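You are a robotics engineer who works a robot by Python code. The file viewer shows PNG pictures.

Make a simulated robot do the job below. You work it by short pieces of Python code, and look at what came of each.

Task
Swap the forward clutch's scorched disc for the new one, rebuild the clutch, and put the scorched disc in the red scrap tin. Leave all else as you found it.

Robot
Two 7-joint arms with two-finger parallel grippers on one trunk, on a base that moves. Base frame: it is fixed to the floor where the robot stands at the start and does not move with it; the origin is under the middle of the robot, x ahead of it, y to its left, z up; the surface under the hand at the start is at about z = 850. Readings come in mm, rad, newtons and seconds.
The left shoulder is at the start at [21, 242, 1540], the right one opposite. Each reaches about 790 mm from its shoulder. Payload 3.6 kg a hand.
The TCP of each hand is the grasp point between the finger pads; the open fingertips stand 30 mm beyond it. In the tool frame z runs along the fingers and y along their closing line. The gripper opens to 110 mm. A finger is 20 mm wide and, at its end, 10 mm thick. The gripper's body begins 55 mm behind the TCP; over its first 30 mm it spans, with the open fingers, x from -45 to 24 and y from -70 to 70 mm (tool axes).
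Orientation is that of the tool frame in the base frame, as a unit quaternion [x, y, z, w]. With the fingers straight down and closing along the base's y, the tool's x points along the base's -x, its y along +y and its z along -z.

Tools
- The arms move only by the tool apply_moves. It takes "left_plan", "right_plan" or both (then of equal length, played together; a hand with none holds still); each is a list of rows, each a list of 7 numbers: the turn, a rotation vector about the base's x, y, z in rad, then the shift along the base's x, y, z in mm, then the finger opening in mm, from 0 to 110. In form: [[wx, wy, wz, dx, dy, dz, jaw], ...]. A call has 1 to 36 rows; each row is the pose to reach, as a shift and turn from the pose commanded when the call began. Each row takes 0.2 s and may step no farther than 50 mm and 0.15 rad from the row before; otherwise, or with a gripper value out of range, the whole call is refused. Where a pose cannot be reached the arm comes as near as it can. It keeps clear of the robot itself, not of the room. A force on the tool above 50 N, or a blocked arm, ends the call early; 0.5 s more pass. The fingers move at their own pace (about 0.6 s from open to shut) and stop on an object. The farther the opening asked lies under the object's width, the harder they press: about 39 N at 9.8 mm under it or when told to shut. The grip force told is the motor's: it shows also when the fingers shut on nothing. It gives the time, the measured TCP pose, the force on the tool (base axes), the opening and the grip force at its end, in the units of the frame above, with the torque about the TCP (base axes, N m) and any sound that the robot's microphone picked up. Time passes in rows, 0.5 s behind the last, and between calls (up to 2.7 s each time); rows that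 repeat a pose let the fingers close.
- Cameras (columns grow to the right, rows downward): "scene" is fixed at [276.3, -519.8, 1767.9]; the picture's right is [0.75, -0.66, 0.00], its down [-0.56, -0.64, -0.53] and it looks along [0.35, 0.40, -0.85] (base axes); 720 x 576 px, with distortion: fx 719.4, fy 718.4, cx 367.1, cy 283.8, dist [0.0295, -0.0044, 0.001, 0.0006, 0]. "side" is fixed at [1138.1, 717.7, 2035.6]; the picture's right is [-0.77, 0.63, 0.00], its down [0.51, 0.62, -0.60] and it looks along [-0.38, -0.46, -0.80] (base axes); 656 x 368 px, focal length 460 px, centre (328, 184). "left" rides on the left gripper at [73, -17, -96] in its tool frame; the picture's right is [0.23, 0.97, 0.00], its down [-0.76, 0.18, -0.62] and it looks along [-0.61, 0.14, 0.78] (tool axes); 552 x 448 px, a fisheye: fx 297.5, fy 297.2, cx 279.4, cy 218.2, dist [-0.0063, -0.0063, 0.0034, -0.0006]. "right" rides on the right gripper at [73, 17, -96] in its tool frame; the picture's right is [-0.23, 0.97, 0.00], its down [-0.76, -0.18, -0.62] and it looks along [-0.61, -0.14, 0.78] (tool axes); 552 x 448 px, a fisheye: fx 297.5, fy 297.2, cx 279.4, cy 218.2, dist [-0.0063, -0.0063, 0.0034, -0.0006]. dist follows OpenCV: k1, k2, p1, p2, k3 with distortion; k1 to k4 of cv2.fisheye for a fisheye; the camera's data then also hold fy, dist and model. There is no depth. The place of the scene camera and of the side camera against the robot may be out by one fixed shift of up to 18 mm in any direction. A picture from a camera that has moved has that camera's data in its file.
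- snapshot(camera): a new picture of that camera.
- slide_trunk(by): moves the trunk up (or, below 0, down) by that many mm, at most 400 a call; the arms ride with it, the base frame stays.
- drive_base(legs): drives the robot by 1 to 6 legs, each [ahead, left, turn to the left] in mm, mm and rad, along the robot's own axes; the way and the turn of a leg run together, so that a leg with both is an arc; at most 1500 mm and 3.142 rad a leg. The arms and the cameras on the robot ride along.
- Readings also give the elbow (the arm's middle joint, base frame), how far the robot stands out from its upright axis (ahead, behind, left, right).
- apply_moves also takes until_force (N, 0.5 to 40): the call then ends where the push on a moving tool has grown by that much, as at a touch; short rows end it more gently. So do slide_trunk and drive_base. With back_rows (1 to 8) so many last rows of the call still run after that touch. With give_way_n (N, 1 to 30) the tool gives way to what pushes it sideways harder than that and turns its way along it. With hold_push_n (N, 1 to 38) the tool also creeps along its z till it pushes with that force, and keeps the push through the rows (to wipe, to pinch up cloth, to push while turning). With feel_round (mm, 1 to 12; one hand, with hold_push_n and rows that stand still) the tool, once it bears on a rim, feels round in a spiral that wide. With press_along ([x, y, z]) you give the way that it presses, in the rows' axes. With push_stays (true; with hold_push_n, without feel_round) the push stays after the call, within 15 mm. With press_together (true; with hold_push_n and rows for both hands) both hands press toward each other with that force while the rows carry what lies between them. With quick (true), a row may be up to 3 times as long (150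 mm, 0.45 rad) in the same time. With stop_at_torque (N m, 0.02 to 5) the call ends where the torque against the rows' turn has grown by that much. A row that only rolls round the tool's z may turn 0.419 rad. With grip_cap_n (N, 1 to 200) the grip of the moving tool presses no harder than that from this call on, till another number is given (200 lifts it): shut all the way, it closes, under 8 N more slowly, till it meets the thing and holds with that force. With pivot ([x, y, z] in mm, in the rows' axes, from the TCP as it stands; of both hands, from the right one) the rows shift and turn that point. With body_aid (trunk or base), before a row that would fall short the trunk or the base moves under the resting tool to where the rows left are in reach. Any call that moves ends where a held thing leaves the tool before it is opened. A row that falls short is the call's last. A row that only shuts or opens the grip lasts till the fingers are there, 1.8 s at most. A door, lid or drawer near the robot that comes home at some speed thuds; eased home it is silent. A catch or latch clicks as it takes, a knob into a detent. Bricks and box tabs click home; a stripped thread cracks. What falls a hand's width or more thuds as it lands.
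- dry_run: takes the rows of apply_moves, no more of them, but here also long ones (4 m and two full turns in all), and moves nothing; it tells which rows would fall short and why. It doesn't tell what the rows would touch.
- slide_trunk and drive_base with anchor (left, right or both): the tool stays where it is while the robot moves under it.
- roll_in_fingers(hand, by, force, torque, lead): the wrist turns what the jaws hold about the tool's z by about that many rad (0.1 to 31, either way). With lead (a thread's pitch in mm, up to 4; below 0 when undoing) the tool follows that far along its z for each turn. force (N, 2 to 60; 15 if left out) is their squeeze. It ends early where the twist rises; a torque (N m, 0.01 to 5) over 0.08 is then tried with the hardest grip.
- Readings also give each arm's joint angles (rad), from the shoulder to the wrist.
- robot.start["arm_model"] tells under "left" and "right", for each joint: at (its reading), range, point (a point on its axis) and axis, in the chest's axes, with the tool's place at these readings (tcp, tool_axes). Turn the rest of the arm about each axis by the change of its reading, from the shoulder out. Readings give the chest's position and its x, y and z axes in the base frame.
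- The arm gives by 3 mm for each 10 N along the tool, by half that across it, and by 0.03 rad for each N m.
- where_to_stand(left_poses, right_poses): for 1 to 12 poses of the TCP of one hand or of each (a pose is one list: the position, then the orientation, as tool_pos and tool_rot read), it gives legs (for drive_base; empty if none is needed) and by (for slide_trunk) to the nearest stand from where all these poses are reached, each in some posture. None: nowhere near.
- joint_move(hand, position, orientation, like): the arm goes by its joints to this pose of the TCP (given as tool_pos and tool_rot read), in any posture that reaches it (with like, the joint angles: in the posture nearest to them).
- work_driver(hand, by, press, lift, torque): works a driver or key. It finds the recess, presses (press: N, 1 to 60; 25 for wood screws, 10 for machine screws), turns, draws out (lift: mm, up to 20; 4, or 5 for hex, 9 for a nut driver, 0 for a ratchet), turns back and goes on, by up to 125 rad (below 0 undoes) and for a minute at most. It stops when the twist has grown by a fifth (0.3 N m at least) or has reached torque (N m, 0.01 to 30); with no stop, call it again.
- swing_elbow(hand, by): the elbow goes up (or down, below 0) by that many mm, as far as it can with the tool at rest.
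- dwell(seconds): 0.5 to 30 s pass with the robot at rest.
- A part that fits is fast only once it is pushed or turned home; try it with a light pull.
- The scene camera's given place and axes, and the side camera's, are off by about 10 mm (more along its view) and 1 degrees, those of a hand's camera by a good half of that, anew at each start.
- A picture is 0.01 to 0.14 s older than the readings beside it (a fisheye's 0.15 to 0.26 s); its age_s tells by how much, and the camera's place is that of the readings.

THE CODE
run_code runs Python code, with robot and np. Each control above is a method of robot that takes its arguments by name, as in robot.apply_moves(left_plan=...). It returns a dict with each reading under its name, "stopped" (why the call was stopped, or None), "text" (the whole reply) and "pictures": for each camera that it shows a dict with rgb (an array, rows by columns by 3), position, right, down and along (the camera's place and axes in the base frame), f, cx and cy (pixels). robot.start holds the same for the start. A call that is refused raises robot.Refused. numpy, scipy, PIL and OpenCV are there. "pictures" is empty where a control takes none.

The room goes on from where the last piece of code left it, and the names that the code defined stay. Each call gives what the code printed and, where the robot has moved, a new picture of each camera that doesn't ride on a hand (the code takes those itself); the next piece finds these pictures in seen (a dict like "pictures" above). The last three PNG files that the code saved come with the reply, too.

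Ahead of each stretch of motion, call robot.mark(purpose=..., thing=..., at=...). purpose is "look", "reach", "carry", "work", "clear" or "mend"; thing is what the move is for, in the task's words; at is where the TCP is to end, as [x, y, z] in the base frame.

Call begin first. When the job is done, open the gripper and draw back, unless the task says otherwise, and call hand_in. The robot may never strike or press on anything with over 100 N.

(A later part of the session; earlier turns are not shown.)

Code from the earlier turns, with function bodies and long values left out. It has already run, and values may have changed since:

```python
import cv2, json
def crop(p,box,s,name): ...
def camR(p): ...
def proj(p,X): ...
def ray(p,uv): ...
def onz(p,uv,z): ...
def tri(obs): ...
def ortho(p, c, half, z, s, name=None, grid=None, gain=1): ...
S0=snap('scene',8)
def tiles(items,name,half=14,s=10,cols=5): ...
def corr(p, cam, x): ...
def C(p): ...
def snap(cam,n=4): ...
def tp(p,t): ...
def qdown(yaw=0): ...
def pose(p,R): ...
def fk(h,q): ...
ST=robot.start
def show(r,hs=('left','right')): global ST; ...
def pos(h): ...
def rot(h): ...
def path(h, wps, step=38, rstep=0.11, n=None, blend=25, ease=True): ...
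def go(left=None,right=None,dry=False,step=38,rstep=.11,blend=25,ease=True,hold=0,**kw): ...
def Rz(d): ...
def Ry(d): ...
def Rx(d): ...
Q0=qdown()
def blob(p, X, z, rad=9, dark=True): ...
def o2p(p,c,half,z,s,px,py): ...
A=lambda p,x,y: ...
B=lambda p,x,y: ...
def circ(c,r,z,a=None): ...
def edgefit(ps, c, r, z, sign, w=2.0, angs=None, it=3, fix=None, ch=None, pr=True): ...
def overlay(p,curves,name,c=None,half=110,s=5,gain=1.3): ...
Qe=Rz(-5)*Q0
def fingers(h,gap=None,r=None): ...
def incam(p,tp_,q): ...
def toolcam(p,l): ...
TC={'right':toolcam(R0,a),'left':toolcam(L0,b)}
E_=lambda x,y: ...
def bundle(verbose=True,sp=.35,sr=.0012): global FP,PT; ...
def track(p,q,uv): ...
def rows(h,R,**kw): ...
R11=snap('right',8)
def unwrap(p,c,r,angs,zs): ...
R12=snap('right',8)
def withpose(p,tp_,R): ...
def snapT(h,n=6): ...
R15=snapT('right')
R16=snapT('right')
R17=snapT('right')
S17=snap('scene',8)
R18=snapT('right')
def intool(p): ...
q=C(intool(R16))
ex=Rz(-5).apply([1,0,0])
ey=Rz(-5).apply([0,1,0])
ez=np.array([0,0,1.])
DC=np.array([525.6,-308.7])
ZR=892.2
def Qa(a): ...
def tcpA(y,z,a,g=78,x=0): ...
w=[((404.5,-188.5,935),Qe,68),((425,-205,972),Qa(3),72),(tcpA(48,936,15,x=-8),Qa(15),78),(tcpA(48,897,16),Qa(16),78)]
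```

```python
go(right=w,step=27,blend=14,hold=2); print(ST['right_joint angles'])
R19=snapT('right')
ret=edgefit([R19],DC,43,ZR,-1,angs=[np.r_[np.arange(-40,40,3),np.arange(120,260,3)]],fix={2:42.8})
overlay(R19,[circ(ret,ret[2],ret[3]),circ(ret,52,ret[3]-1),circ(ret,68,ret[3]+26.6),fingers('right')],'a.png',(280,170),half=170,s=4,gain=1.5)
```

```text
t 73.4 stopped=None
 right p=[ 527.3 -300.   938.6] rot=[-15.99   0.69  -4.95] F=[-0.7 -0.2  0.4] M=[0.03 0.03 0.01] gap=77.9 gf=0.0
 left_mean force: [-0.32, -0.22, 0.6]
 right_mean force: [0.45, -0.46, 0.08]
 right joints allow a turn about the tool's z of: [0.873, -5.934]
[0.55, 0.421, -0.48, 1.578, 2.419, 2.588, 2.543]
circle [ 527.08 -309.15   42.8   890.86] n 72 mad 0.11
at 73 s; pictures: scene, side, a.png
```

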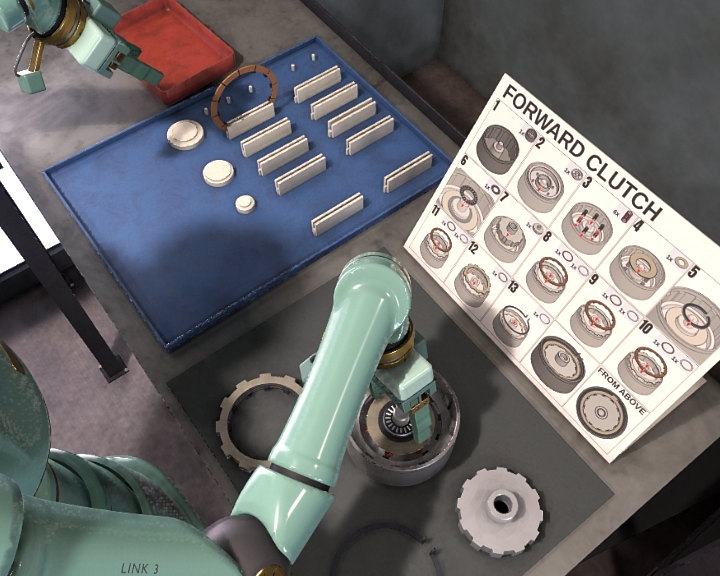

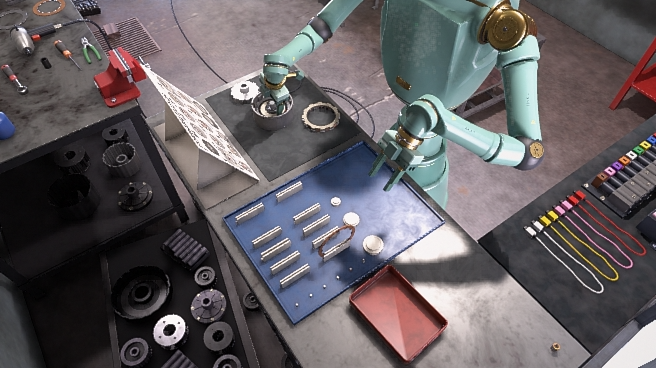

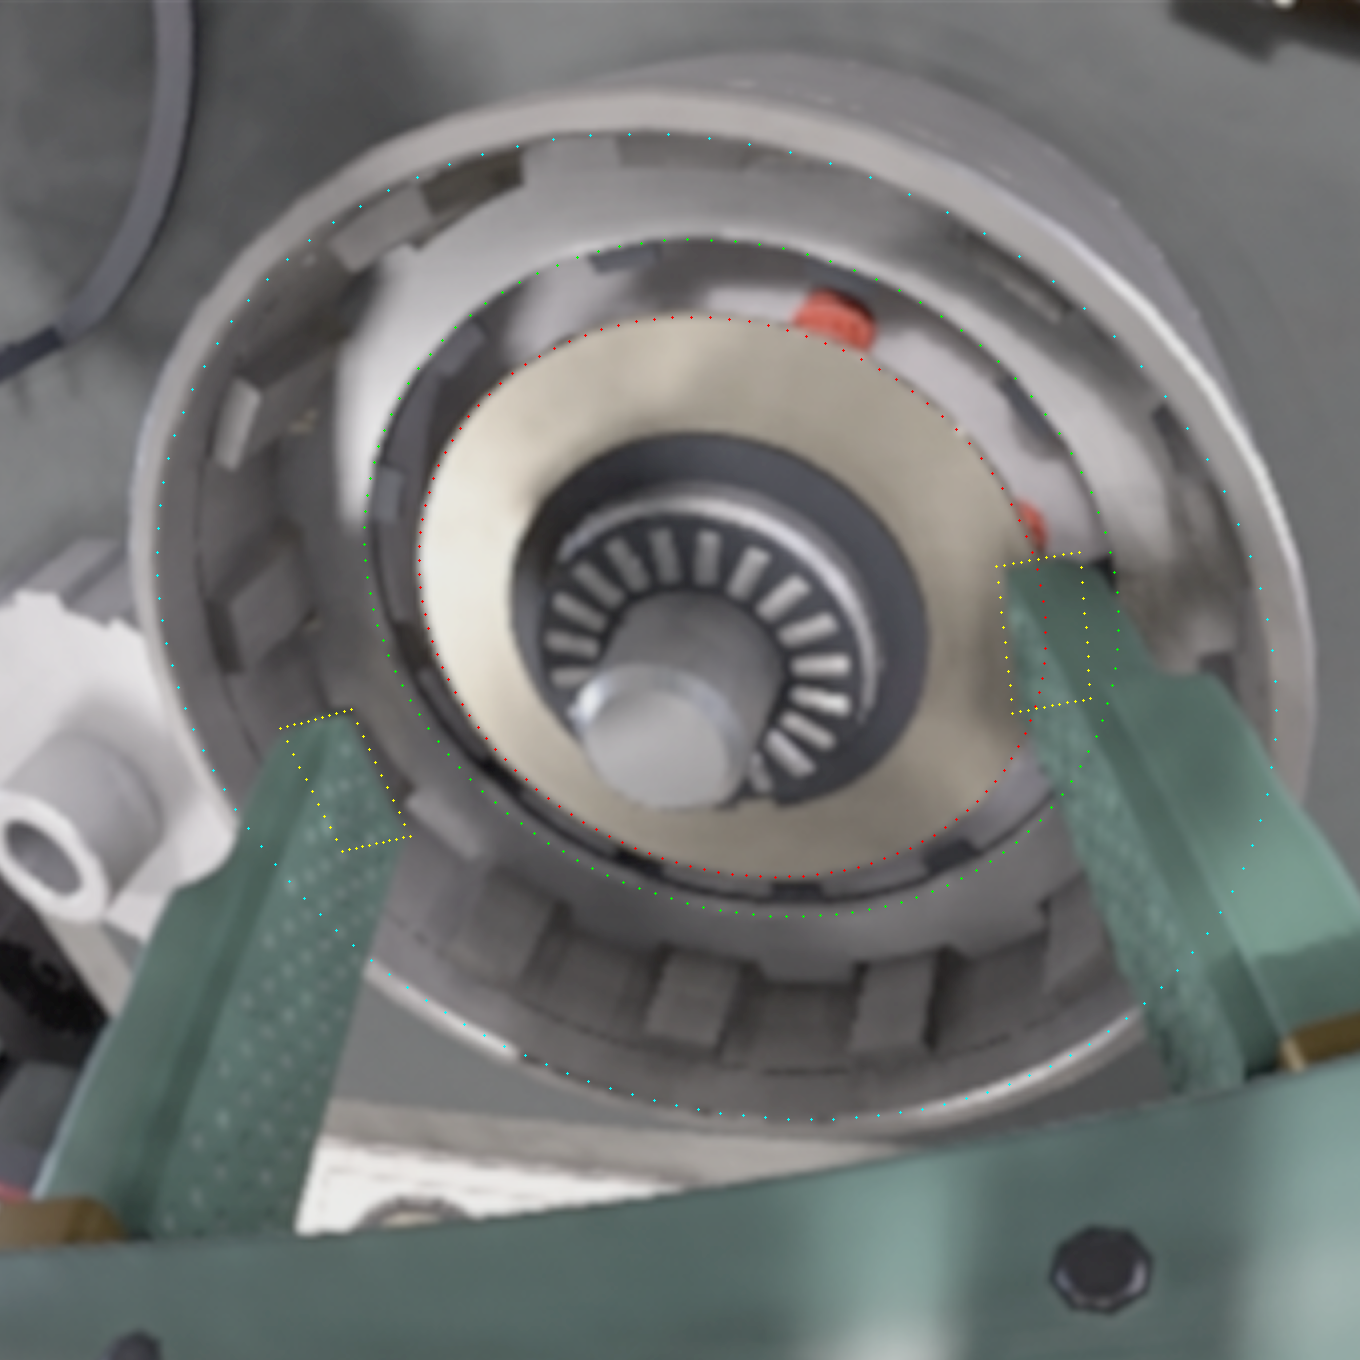

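```python
def edgeA(c=None,s=1):
    c=np.r_[DC,ZR] if c is None else c
    X=pos('right')+rot('right').apply([0,s*(ST['right_finger_gap']/2+10),30])-c
    return np.array([X@ex,X@ey,X[2]])
cR=np.array([ret[0],ret[1],ret[3]]); a0=edgeA(cR); print(a0)
d=-a0[0]*ex+(48.8-a0[1])*ey
R=[[0,0,0,*(d*min(1,z/3))[:2],-z,78] for z in(1.5,3,4.5,6,7.5,9,10.5,12)]
rows('right',R,until_force=2.5); print(edgeA(cR))
u=ey*np.cos(np.radians(16))-ez*np.sin(np.radians(16))
R=[[0,0,0,*(u*t+.3*ez),78] for t in(.8,1.6,2.4,3.2,4,4.8,5.6)]
rows('right',R,until_force=4.5); print(edgeA(cR))
R20=snapT('right'); crop(R20,(110,10,450,290),4,'a.png')
```

```text
[-0.59 47.92  5.41]
t 75.5 stopped=stopped in row 8 (right hand): the force on the tool changed by as much as was asked; the commanded pose now lies on the row's line, as far along as the tool got
 right p=[ 527.2 -298.7  930.8] rot=[-15.99   0.58  -4.83] F=[-0.3 -0.1  1.9] M=[0.03 0.04 0.02] gap=77.9 gf=0.1
 right joints allow a turn about the tool's z of: [0.873, -5.934]
 stopped in row 8 (right hand): the force on the tool changed by as much as was asked; the commanded pose now lies on the row's line, as far along as the tool got
[-0.82 49.21 -2.39]
t 77.0 stopped=None
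 right p=[ 527.5 -294.   931. ] rot=[-16.1    0.69  -4.83] F=[-0.9 -2.1  1. ] M=[-0.04  0.03  0.05] gap=77.5 gf=0.0
 right joints allow a turn about the tool's z of: [0.873, -5.934]
[-1.   53.64 -2.21]
at 77 s; pictures: scene, side, a.png
```

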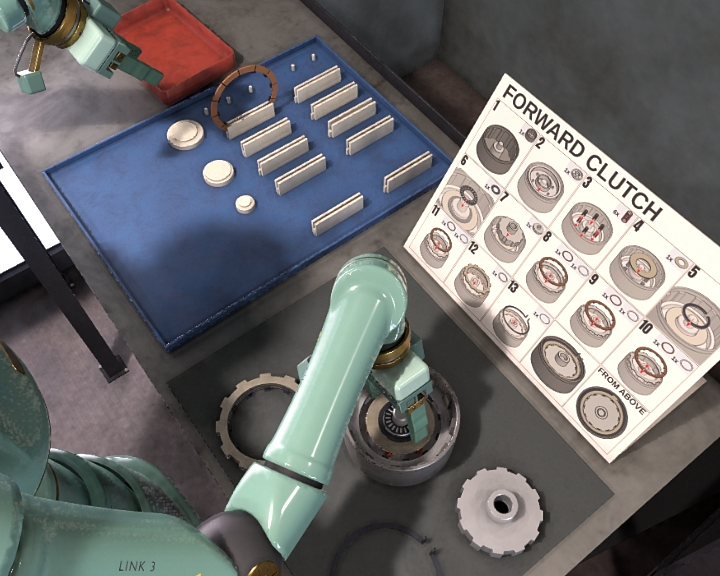

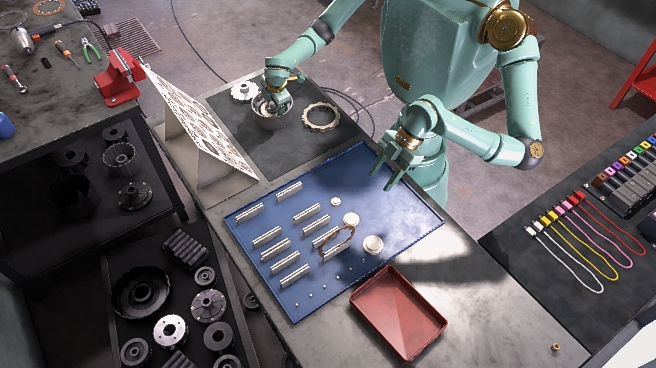

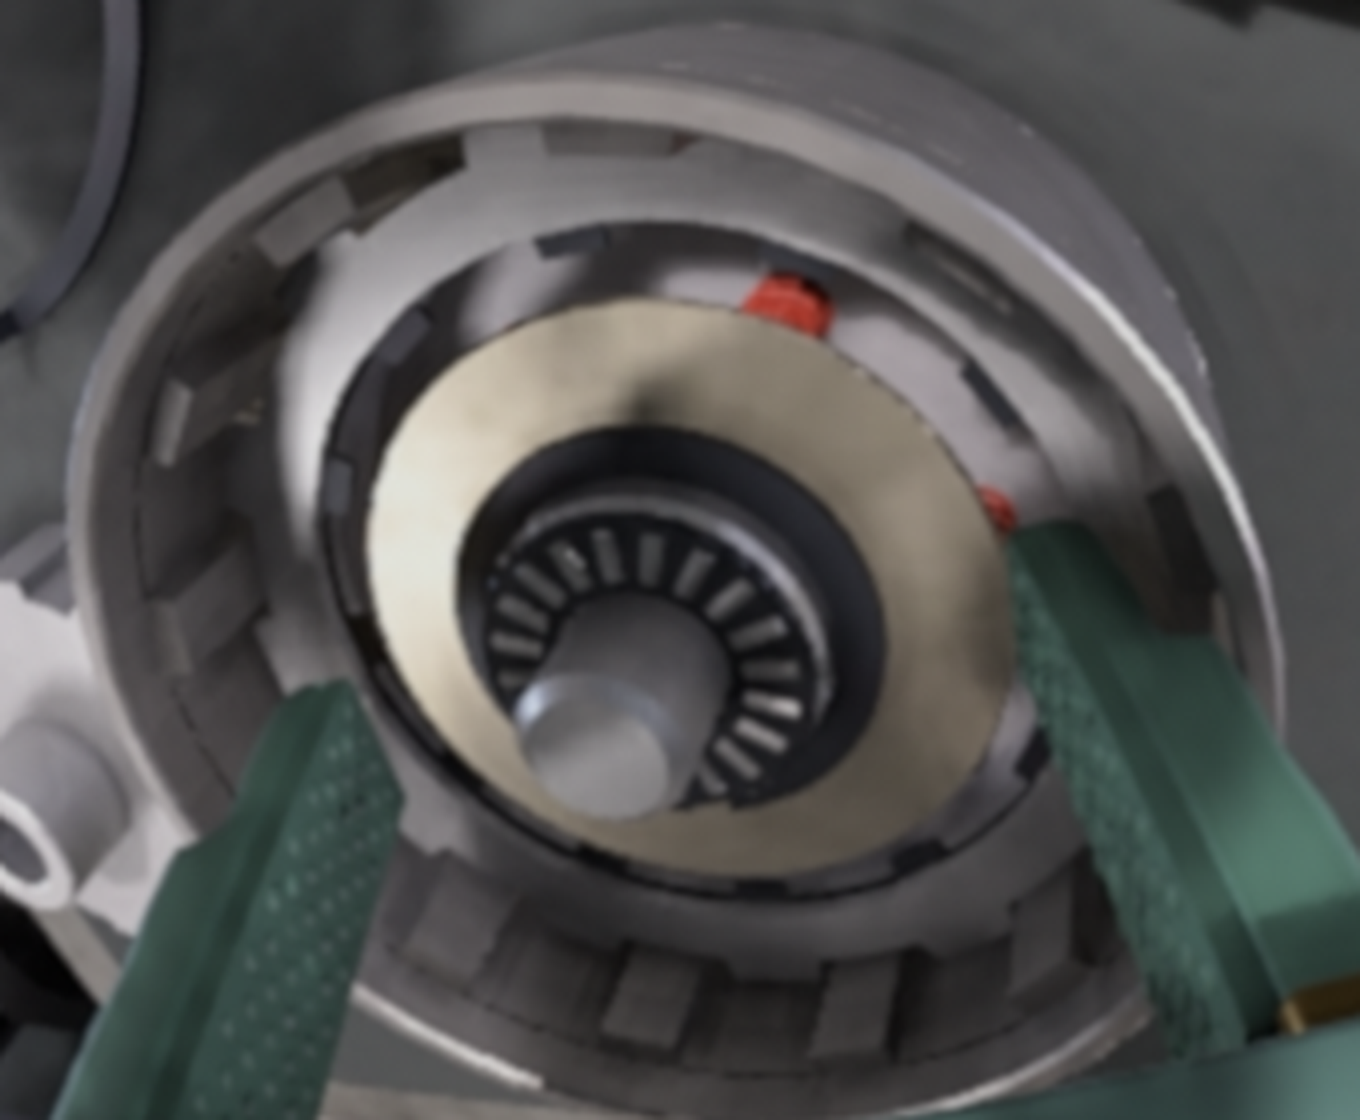

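```python
aR=[np.r_[np.arange(-40,40,3),np.arange(120,260,3)]]
for p in (R19,R20):
    a=edgefit([p],DC+[1,0],43,891,-1,angs=aR,fix={2:42.8})
    b=edgefit([p],a[:2],52,a[3]-1,+1,angs=[np.arange(130,275,3)],fix={3:a[3]-1})
    b=edgefit([p],a[:2],52,a[3]-1,+1,angs=[np.arange(130,275,3)],fix={2:52})
    rr=edgefit([p],a[:2],68,a[3]+26.6,+1,angs=[np.arange(130,260,3)],fix={2:67.6})
print(edgeA(np.array([a[0],a[1],a[3]])))
overlay(R20,[circ(a,a[2],a[3]),circ(b,52,b[3]),circ(a,68,a[3]+26.6),fingers('right')],'a.png',(375,165),half=65,s=10,gain=1.6)
crop(snap('scene',8),(350,360,470,480),9,'b.png')
```

```text
circle [ 527.08 -309.16   42.8   890.88] n 72 mad 0.11
circle [ 525.11 -308.99   50.45  889.88] n 49 mad 0.11
circle [ 527.09 -310.7    52.    885.92] n 49 mad 0.12
circle [ 526.11 -308.81   67.6   918.88] n 44 mad 0.09
circle [ 526.51 -307.32   42.8   891.95] n 73 mad 0.13
circle [ 524.41 -306.87   50.1   890.95] n 49 mad 0.13
circle [ 526.84 -309.23   52.    886.24] n 49 mad 0.16
circle [ 525.89 -307.34   67.6   920.11] n 44 mad 0.10
[-0.27 51.86 -3.3 ]
at 77 s; pictures: a.png, b.png
```

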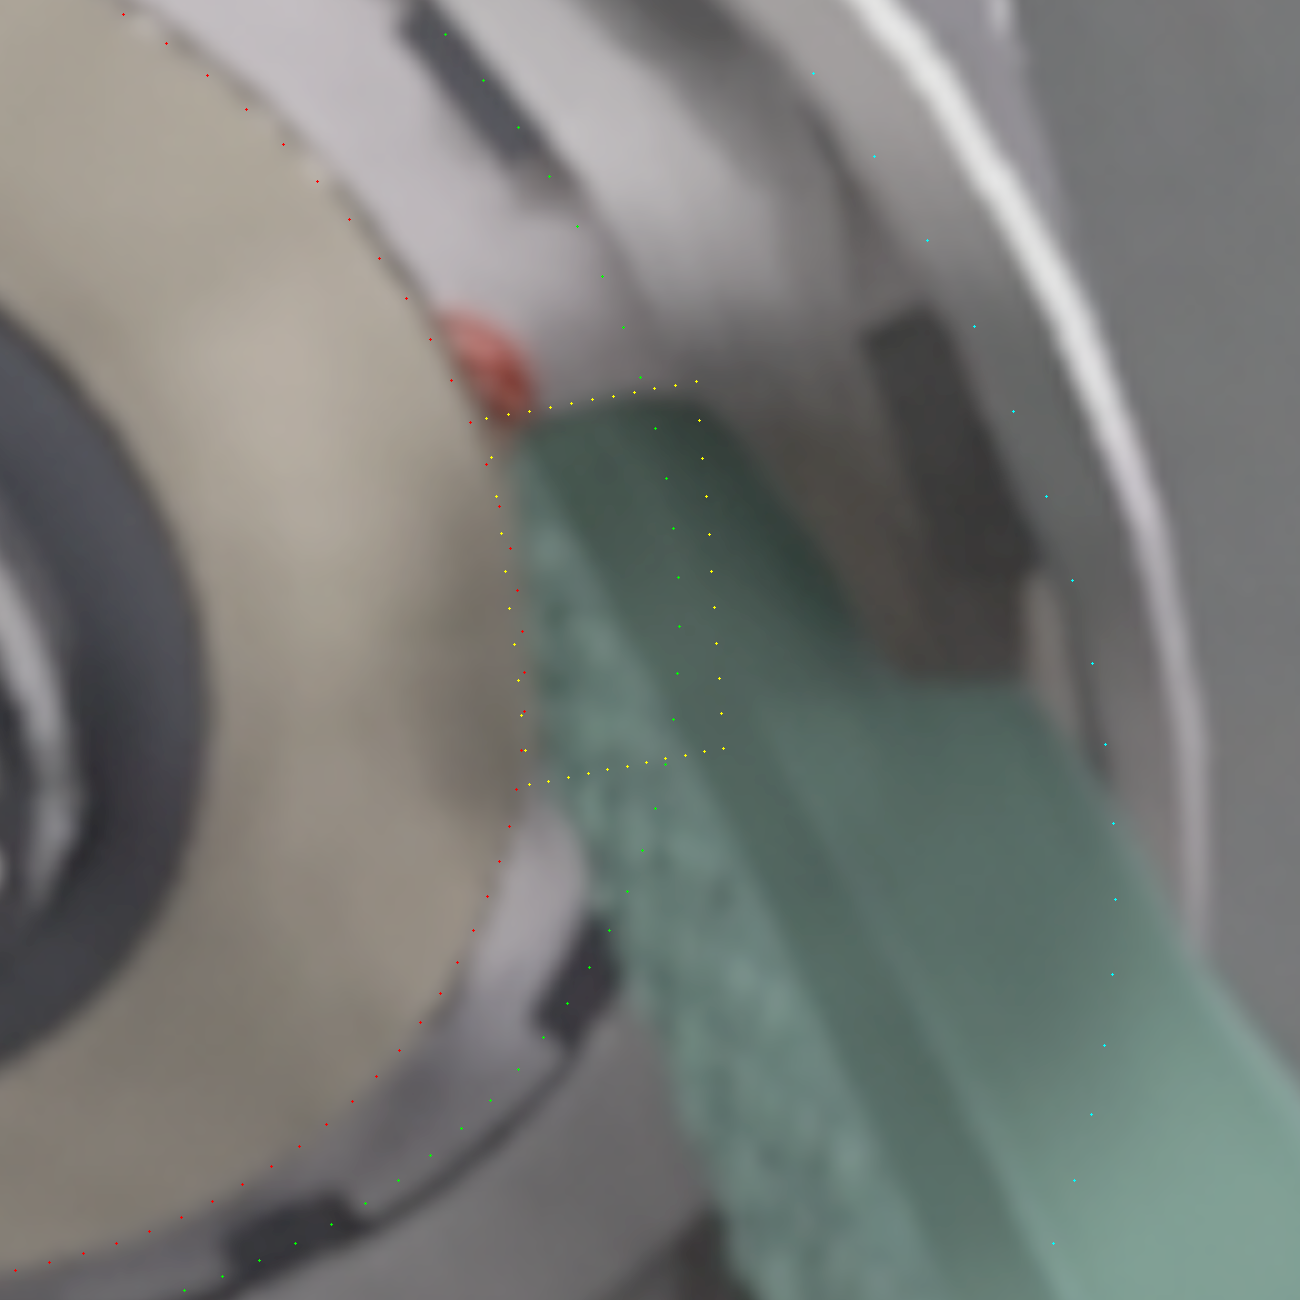

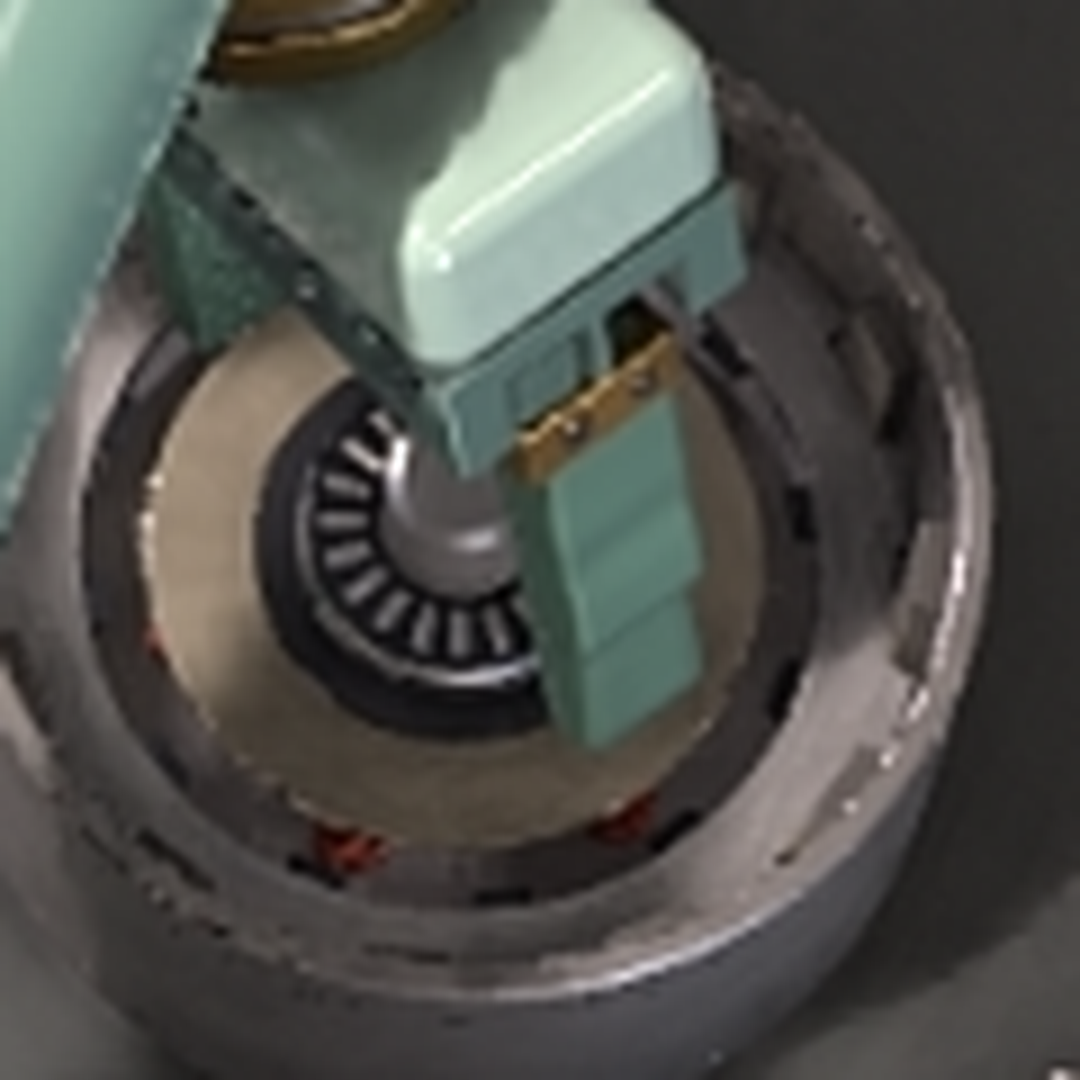

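```python
S20=snap('scene',8)
for p in (S17,S20): edgefit([p],DC,73,918.6,-1,angs=[np.r_[np.arange(-130,-30,2)]],fix={2:73,3:918.6})
def rockrows(seq,a_now,h_now,g=78):
    return [[*(-np.radians(a-a_now)*ex),0,0,h-h_now,g] for h,a in seq]
robot.mark(purpose='work',thing="draw one side of the steel plate up the drum's wall",at=[527,-300,928])
piv=rot('right').apply([0,49,30])
R=rockrows([(0,16),(0,16),(0,16),(0.7,15.5),(1.8,14),(3,12),(4.3,9.5),(5.6,7),(7,5),(8,4),(8,4)],16,0)
r=rows('right',R,hold_push_n=5,press_along=[float(v) for v in ey],pivot=[float(v) for v in piv],push_stays=True); print(r['text'][-400:])
R21=snapT('right'); crop(R21,(110,10,450,290),4,'a.png')
a=edgefit([R21],DC+[1,0],43,891,-1,angs=aR,fix={2:42.8}); print(edgeA(np.array([a[0],a[1],a[3]])))
```

```text
circle [ 524.73 -307.95   73.    918.6 ] n 50 mad 0.10
circle [ 524.75 -307.96   73.    918.6 ] n 50 mad 0.11
t 79.6 stopped=None
 right p=[ 528.  -296.4  928.6] rot=[-4.13 -0.11 -4.93] F=[ 0.1  0.2 -0.4] M=[ 0.   -0.01 -0.02] gap=77.8 gf=0.2
 right_still pressing with: 5
 right joints allow a turn about the tool's z of: [1.047, -5.76]
, 0.346, -0.253, 1.583, 2.545, 2.464, 2.498]
right_elbow: [254.2, -341.7, 1054.7]
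right joints allow a turn about the tool's z of: [1.047, -5.76]
trunk travel left (down, up): [-429.0, 335.0]
robot x, y, heading: [69.8, 0.1, -0.001]
stands out: [518.0, 302.0, 536.0, 408.0]
chest position: [90.0, -0.8, 1316.1]
chest axes: [[0.9983, -0.001, -0.0575], [0.0011, 1.0, 0.0003], [0.0575, -0.0004, 0.9983]]
circle [ 526.61 -308.65   42.8   890.84] n 73 mad 0.12
[ 0.43 58.94  4.33]
at 80 s; pictures: scene, side, a.png
```

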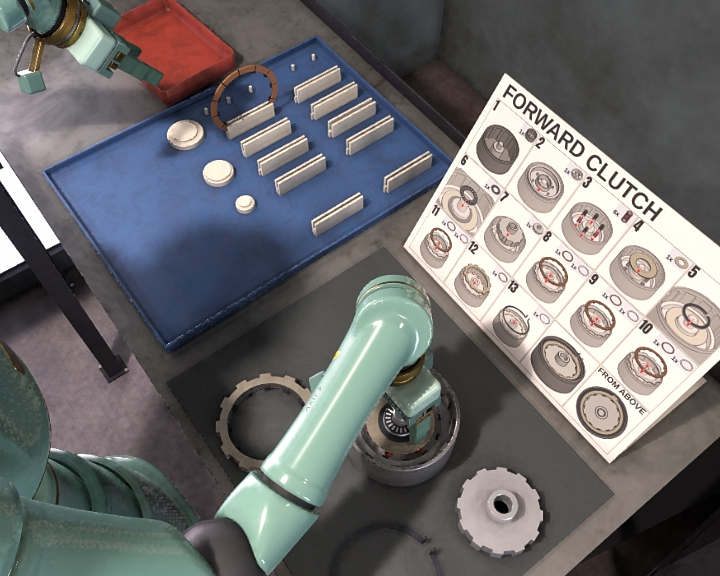

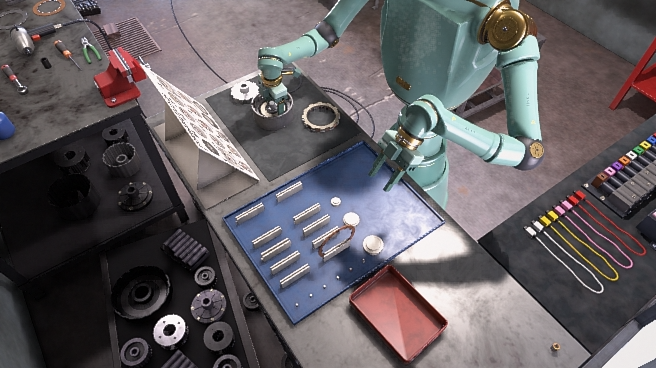

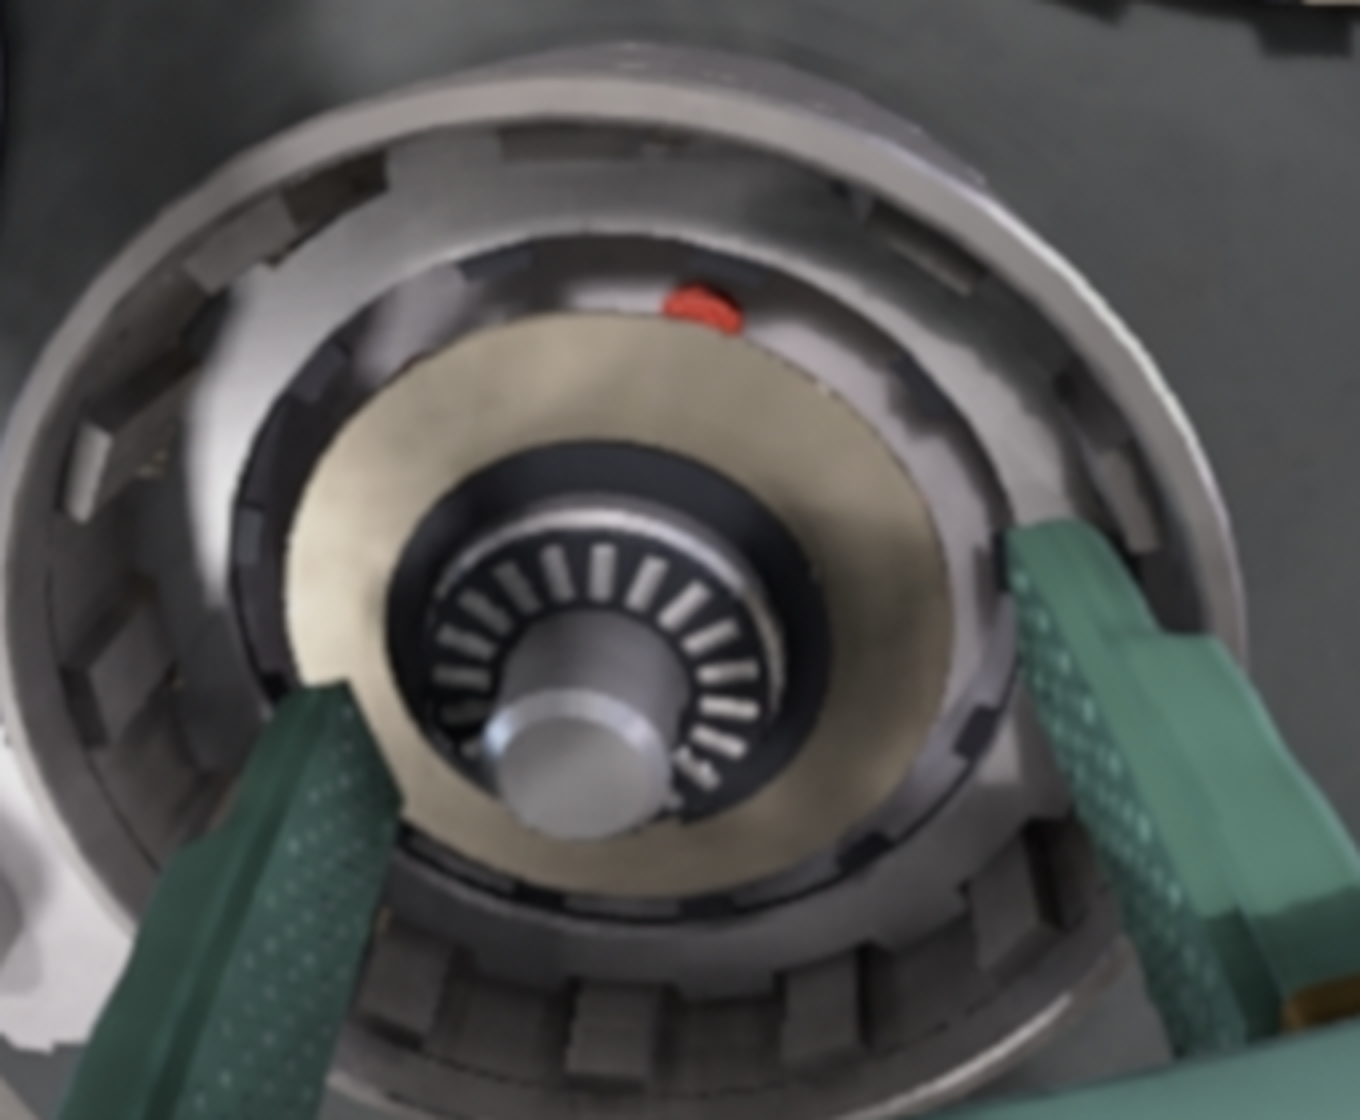

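```python
q=intool(R15); q2=intool(R12)
a=edgefit([q],(0,0),43,-30,-1,angs=[np.r_[np.arange(-55,62,3),np.arange(112,250,3)]],fix={3:-30})
sm=edgefit([q],a[:2],28,-27.5,+1,angs=[np.r_[np.arange(-100,-30,3),np.arange(30,100,3)]],fix={0:a[0],1:a[1]})
sm2=edgefit([q],a[:2],28,-30,+1,angs=[np.r_[np.arange(130,230,3)]],fix={0:a[0],1:a[1],3:-30})
crop(R12,(205,110,355,240),9,'a.png')
crop(R19,(205,100,355,230),9,'b.png')
# radial profile on the near side, along the sight line through the axis
cq=C(q); d=(cq['position'][:2]-a[:2]); D=np.linalg.norm(d); d/=D; H=cq['position'][2]+30; print(D,H)
t=np.arange(-32,46,.5); X=np.c_[a[0]+d[0]*t,a[1]+d[1]*t,-30+0*t]; uv=proj(cq,X).astype(np.float32)
v=cv2.remap(q['rgb'],uv[None,:,0],uv[None,:,1],cv2.INTER_CUBIC)[0]
print([(float(x),int(y[1])) for x,y in zip(t,v)])
crop(S0,(600,285,720,365),10,'c.png')
```

```text
circle [  0.17   0.27  43.13 -30.  ] n 81 mad 0.20
circle [  0.17   0.27  27.88 -26.56] n 47 mad 0.19
circle [  0.17   0.27  28.35 -30.  ] n 34 mad 0.20
72.99225684044542 121.00572206935504
[(-32.0, 91), (-31.5, 99), (-31.0, 103), (-30.5, 104), (-30.0, 104), (-29.5, 104), (-29.0, 104), (-28.5, 103), (-28.0, 103), (-27.5, 103), (-27.0, 103), (-26.5, 103), (-26.0, 103), (-25.5, 104), (-25.0, 105), (-24.5, 104), (-24.0, 104), (-23.5, 103), (-23.0, 103), (-22.5, 102), (-22.0, 101), (-21.5, 101), (-21.0, 99), (-20.5, 99), (-20.0, 97), (-19.5, 94), (-19.0, 93), (-18.5, 92), (-18.0, 92), (-17.5, 92), (-17.0, 93), (-16.5, 94), (-16.0, 94), (-15.5, 94), (-15.0, 94), (-14.5, 94), (-14.0, 94), (-13.5, 95), (-13.0, 95), (-12.5, 94), (-12.0, 94), (-11.5, 94), (-11.0, 93), (-10.5, 92), (-10.0, 91), (-9.5, 89), (-9.0, 88), (-8.5, 89), (-8.0, 89), (-7.5, 89), (-7.0, 88), (-6.5, 84), (-6.0, 79), (-5.5, 74), (-5.0, 72), (-4.5, 71), (-4.0, 70), (-3.5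, 67), (-3.0, 64), (-2.5, 63), (-2.0, 61), (-1.5, 60), (-1.0, 60), (-0.5, 60), (0.0, 59), (0.5, 59), (1.0, 59), (1.5, 57), (2.0, 55), (2.5, 53), (3.0, 51), (3.5, 48), (4.0, 47), (4.5, 43), (5.0, 37), (5.5, 27), (6.0, 17), (6.5, 18), (7.0, 34), (7.5, 50), (8.0, 56), (8.5, 55), (9.0, 54), (9.5, 54), (10.0, 55), (10.5, 57), (11.0, 57), (11.5, 55), (12.0, 55), (12.5, 55), (13.0, 54), (13.5, 53), (14.0, 46), (14.5, 34), (15.0, 23), (15.5, 18), (16.0, 19), (16.5, 32), (17.0, 62), (17.5, 94), (18.0, 112), (18.5, 110), (19.0, 94), (19.5, 67), (20.0, 45), (20.5, 38), (21.0, 32), (21.5, 21), (22.0, 14), (22.5, 15), (23.0, 16), (23.5, 17), (24.0, 17), (24.5, 17), (25.0, 18), (25.5, 18), (26.0, 19), (26.5, 19), (27.0, 19), (27.5, 21), (28.0, 29), (28.5, 45), (29.0, 57), (29.5, 58), (30.0, 58), (30.5, 57), (31.0, 59), (31.5, 62), (32.0, 66), (32.5, 66), (33.0, 67), (33.5, 69), (34.0, 70), (34.5, 71), (35.0, 73), (35.5, 75), (36.0, 76), (36.5, 78), (37.0, 79), (37.5, 80), (38.0, 79), (38.5, 78), (39.0, 78), (39.5, 78), (40.0, 79), (40.5, 78), (41.0, 75), (41.5, 68), (42.0, 69), (42.5, 84), (43.0, 85), (43.5, 61), (44.0, 43), (44.5, 43), (45.0, 44), (45.5, 43)]
at 80 s; pictures: a.png, b.png, c.png
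```

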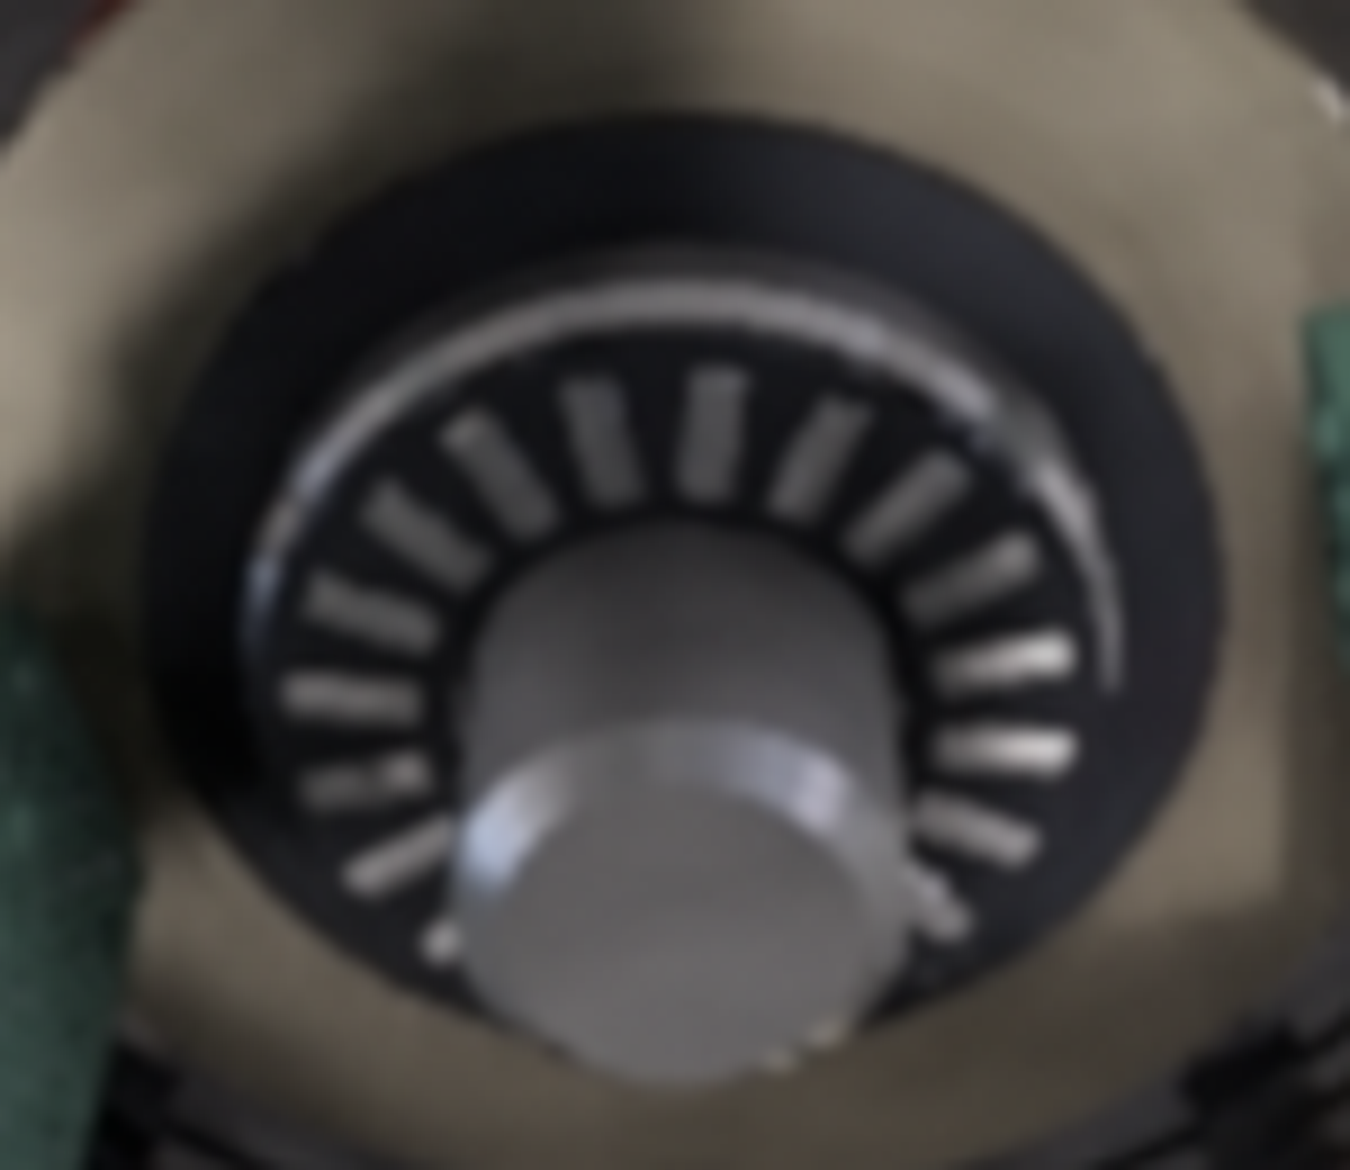

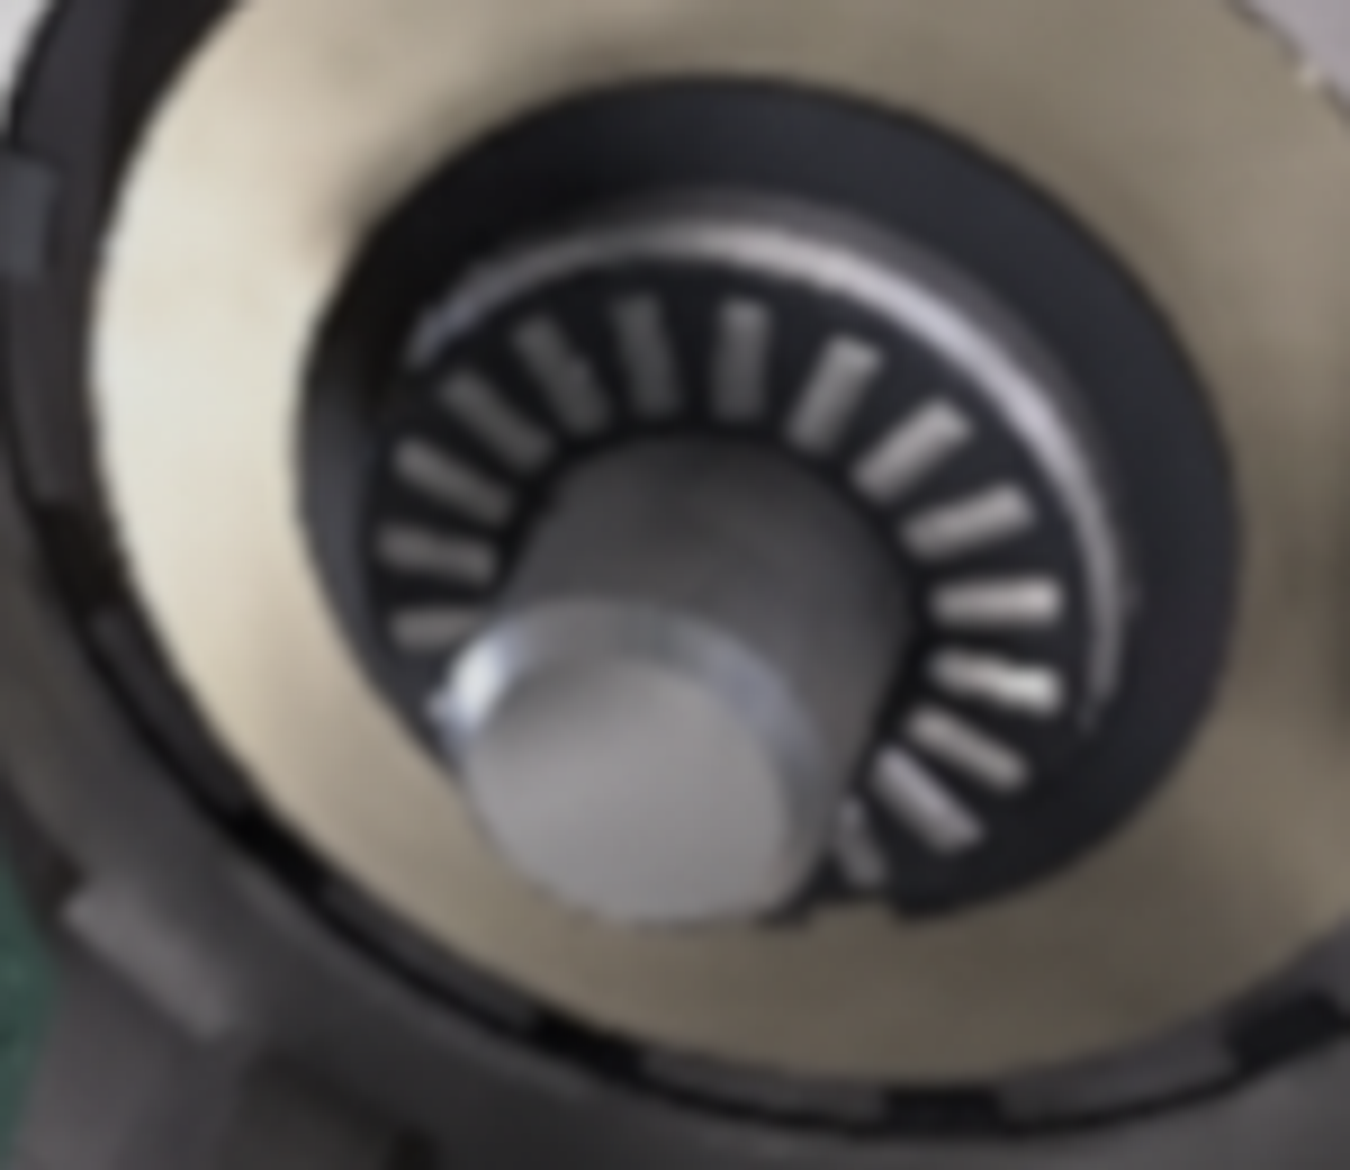

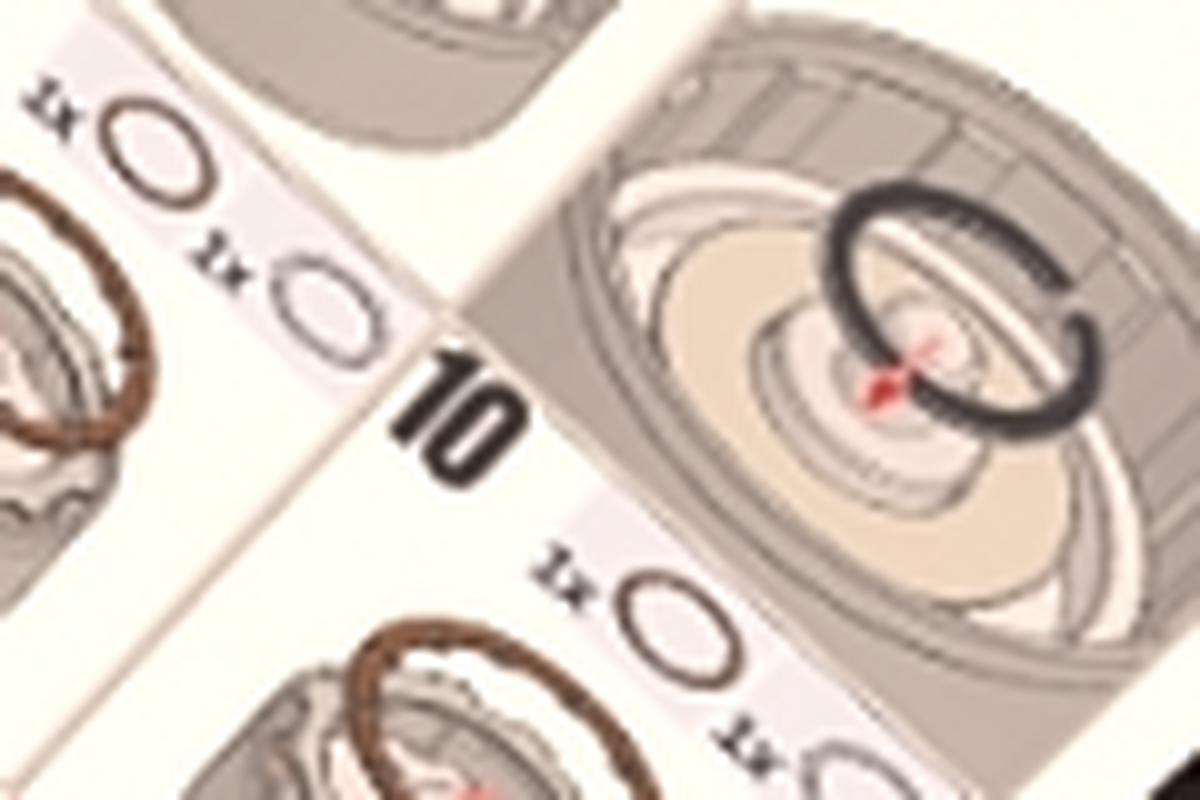

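```python
show(robot.dwell(seconds=.5),('right',))
def locate(h='right',n=6,r=43.0,c=None,z=None,angs_=None,sign=-1,w=2.5,rfix=None):
    p=snapT(h,n); c=DC if c is None else c; z=ZR if z is None else z
    a=edgefit([p],c,r,z,sign,w=w,angs=angs_ or aR,fix={2:rfix or r})
    return p,np.array([a[0],a[1],a[3]])
p,c=locate(); print(edgeA(c))
robot.mark(purpose='mend',thing="reach for the retainer's small snap ring instead",at=[525.6,-308.7,922])
go(right=[(c+[0,0,37],Qe,68)],step=6,rstep=.03,blend=0,hold=1)
R22,c=locate(); print(c-pos('right'))
```

```text
t 80.1 stopped=None
 right p=[ 526.1 -294.   928.8] rot=[-4.13 -0.11 -4.93] F=[ 0.2 -0.2 -0.2] M=[ 0.   -0.03  0.  ] gap=77.8 gf=0.0
 left_mean force: [0.34, 0.06, -0.05]
 right_mean force: [-0.36, -0.1, 0.1]
 right_still pressing with: 5
circle [ 525.48 -307.62   43.    891.08] n 73 mad 0.15
[-0.46 60.24  4.29]
t 82.1 stopped=None
 right p=[ 525.5 -305.8  928.5] rot=[ 0.    0.34 -5.04] F=[0.1 0.9 0. ] M=[ 0.02 -0.01  0.02] gap=67.6 gf=0.1
 right joints allow a turn about the tool's z of: [1.047, -5.585]
circle [ 525.73 -307.47   43.    891.31] n 74 mad 0.24
[  0.23  -1.67 -37.19]
at 82 s; pictures: scene, side
```

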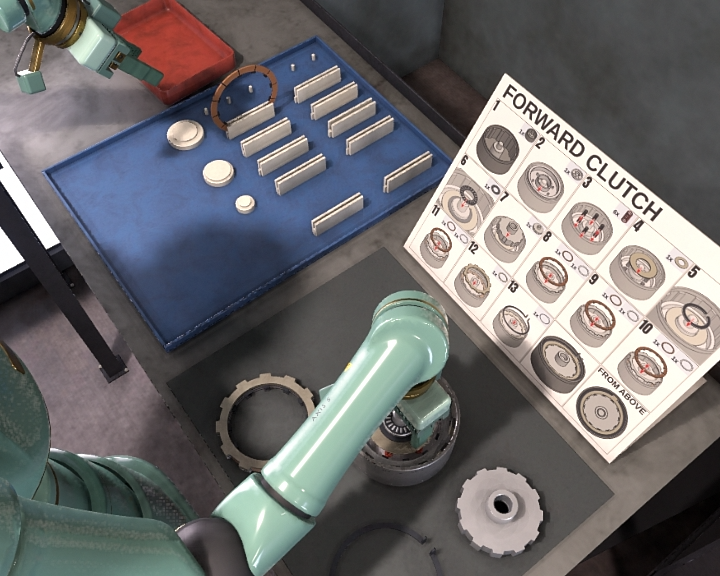

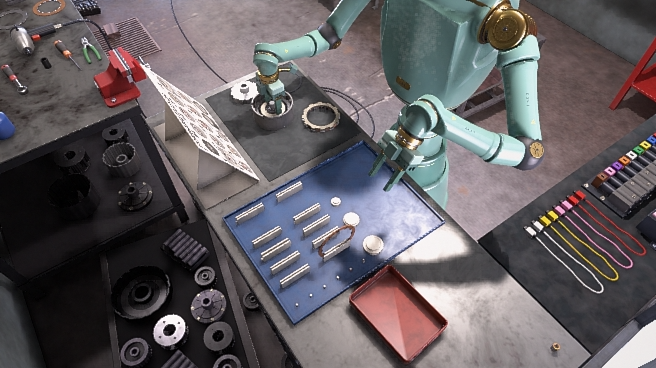

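```python
def touch(d,depth,jaw,f=2.5,h='right',st=1.6,lead=4):
    zs=np.arange(st,depth+st,st)
    return rows(h,[[0,0,0,d[0]*min(1,z/lead),d[1]*min(1,z/lead),-z,jaw] for z in zs],until_force=f)
robot.mark(purpose='reach',thing="the retainer's small snap ring",at=[525.7,-307.5,921.5])
touch(c-pos('right'),13,68)
rows('right',[[0,0,0,0,0,0.1,40]])
R23=snapT('right'); crop(R23,(150,50,410,260),5,'a.png')
```

```text
t 84.0 stopped=stopped in row 7 (right hand): the force on the tool changed by as much as was asked; the commanded pose now lies on the row's line, as far along as the tool got
 right p=[ 527.9 -306.7  921. ] rot=[ 0.    0.23 -5.04] F=[-0.4  0.3  1.7] M=[0.02 0.02 0.  ] gap=67.6 gf=0.1
 right joints allow a turn about the tool's z of: [1.047, -5.585]
 stopped in row 7 (right hand): the force on the tool changed by as much as was asked; the commanded pose now lies on the row's line, as far along as the tool got
t 84.7 stopped=None
 right p=[ 528.  -308.6  920.9] rot=[-0.11  0.   -4.93] F=[ 1.3 -2.3  0.9] M=[ 0.02 -0.04 -0.05] gap=55.2 gf=39.1
 right joints allow a turn about the tool's z of: [1.047, -5.585]
at 85 s; pictures: scene, side, a.png
```

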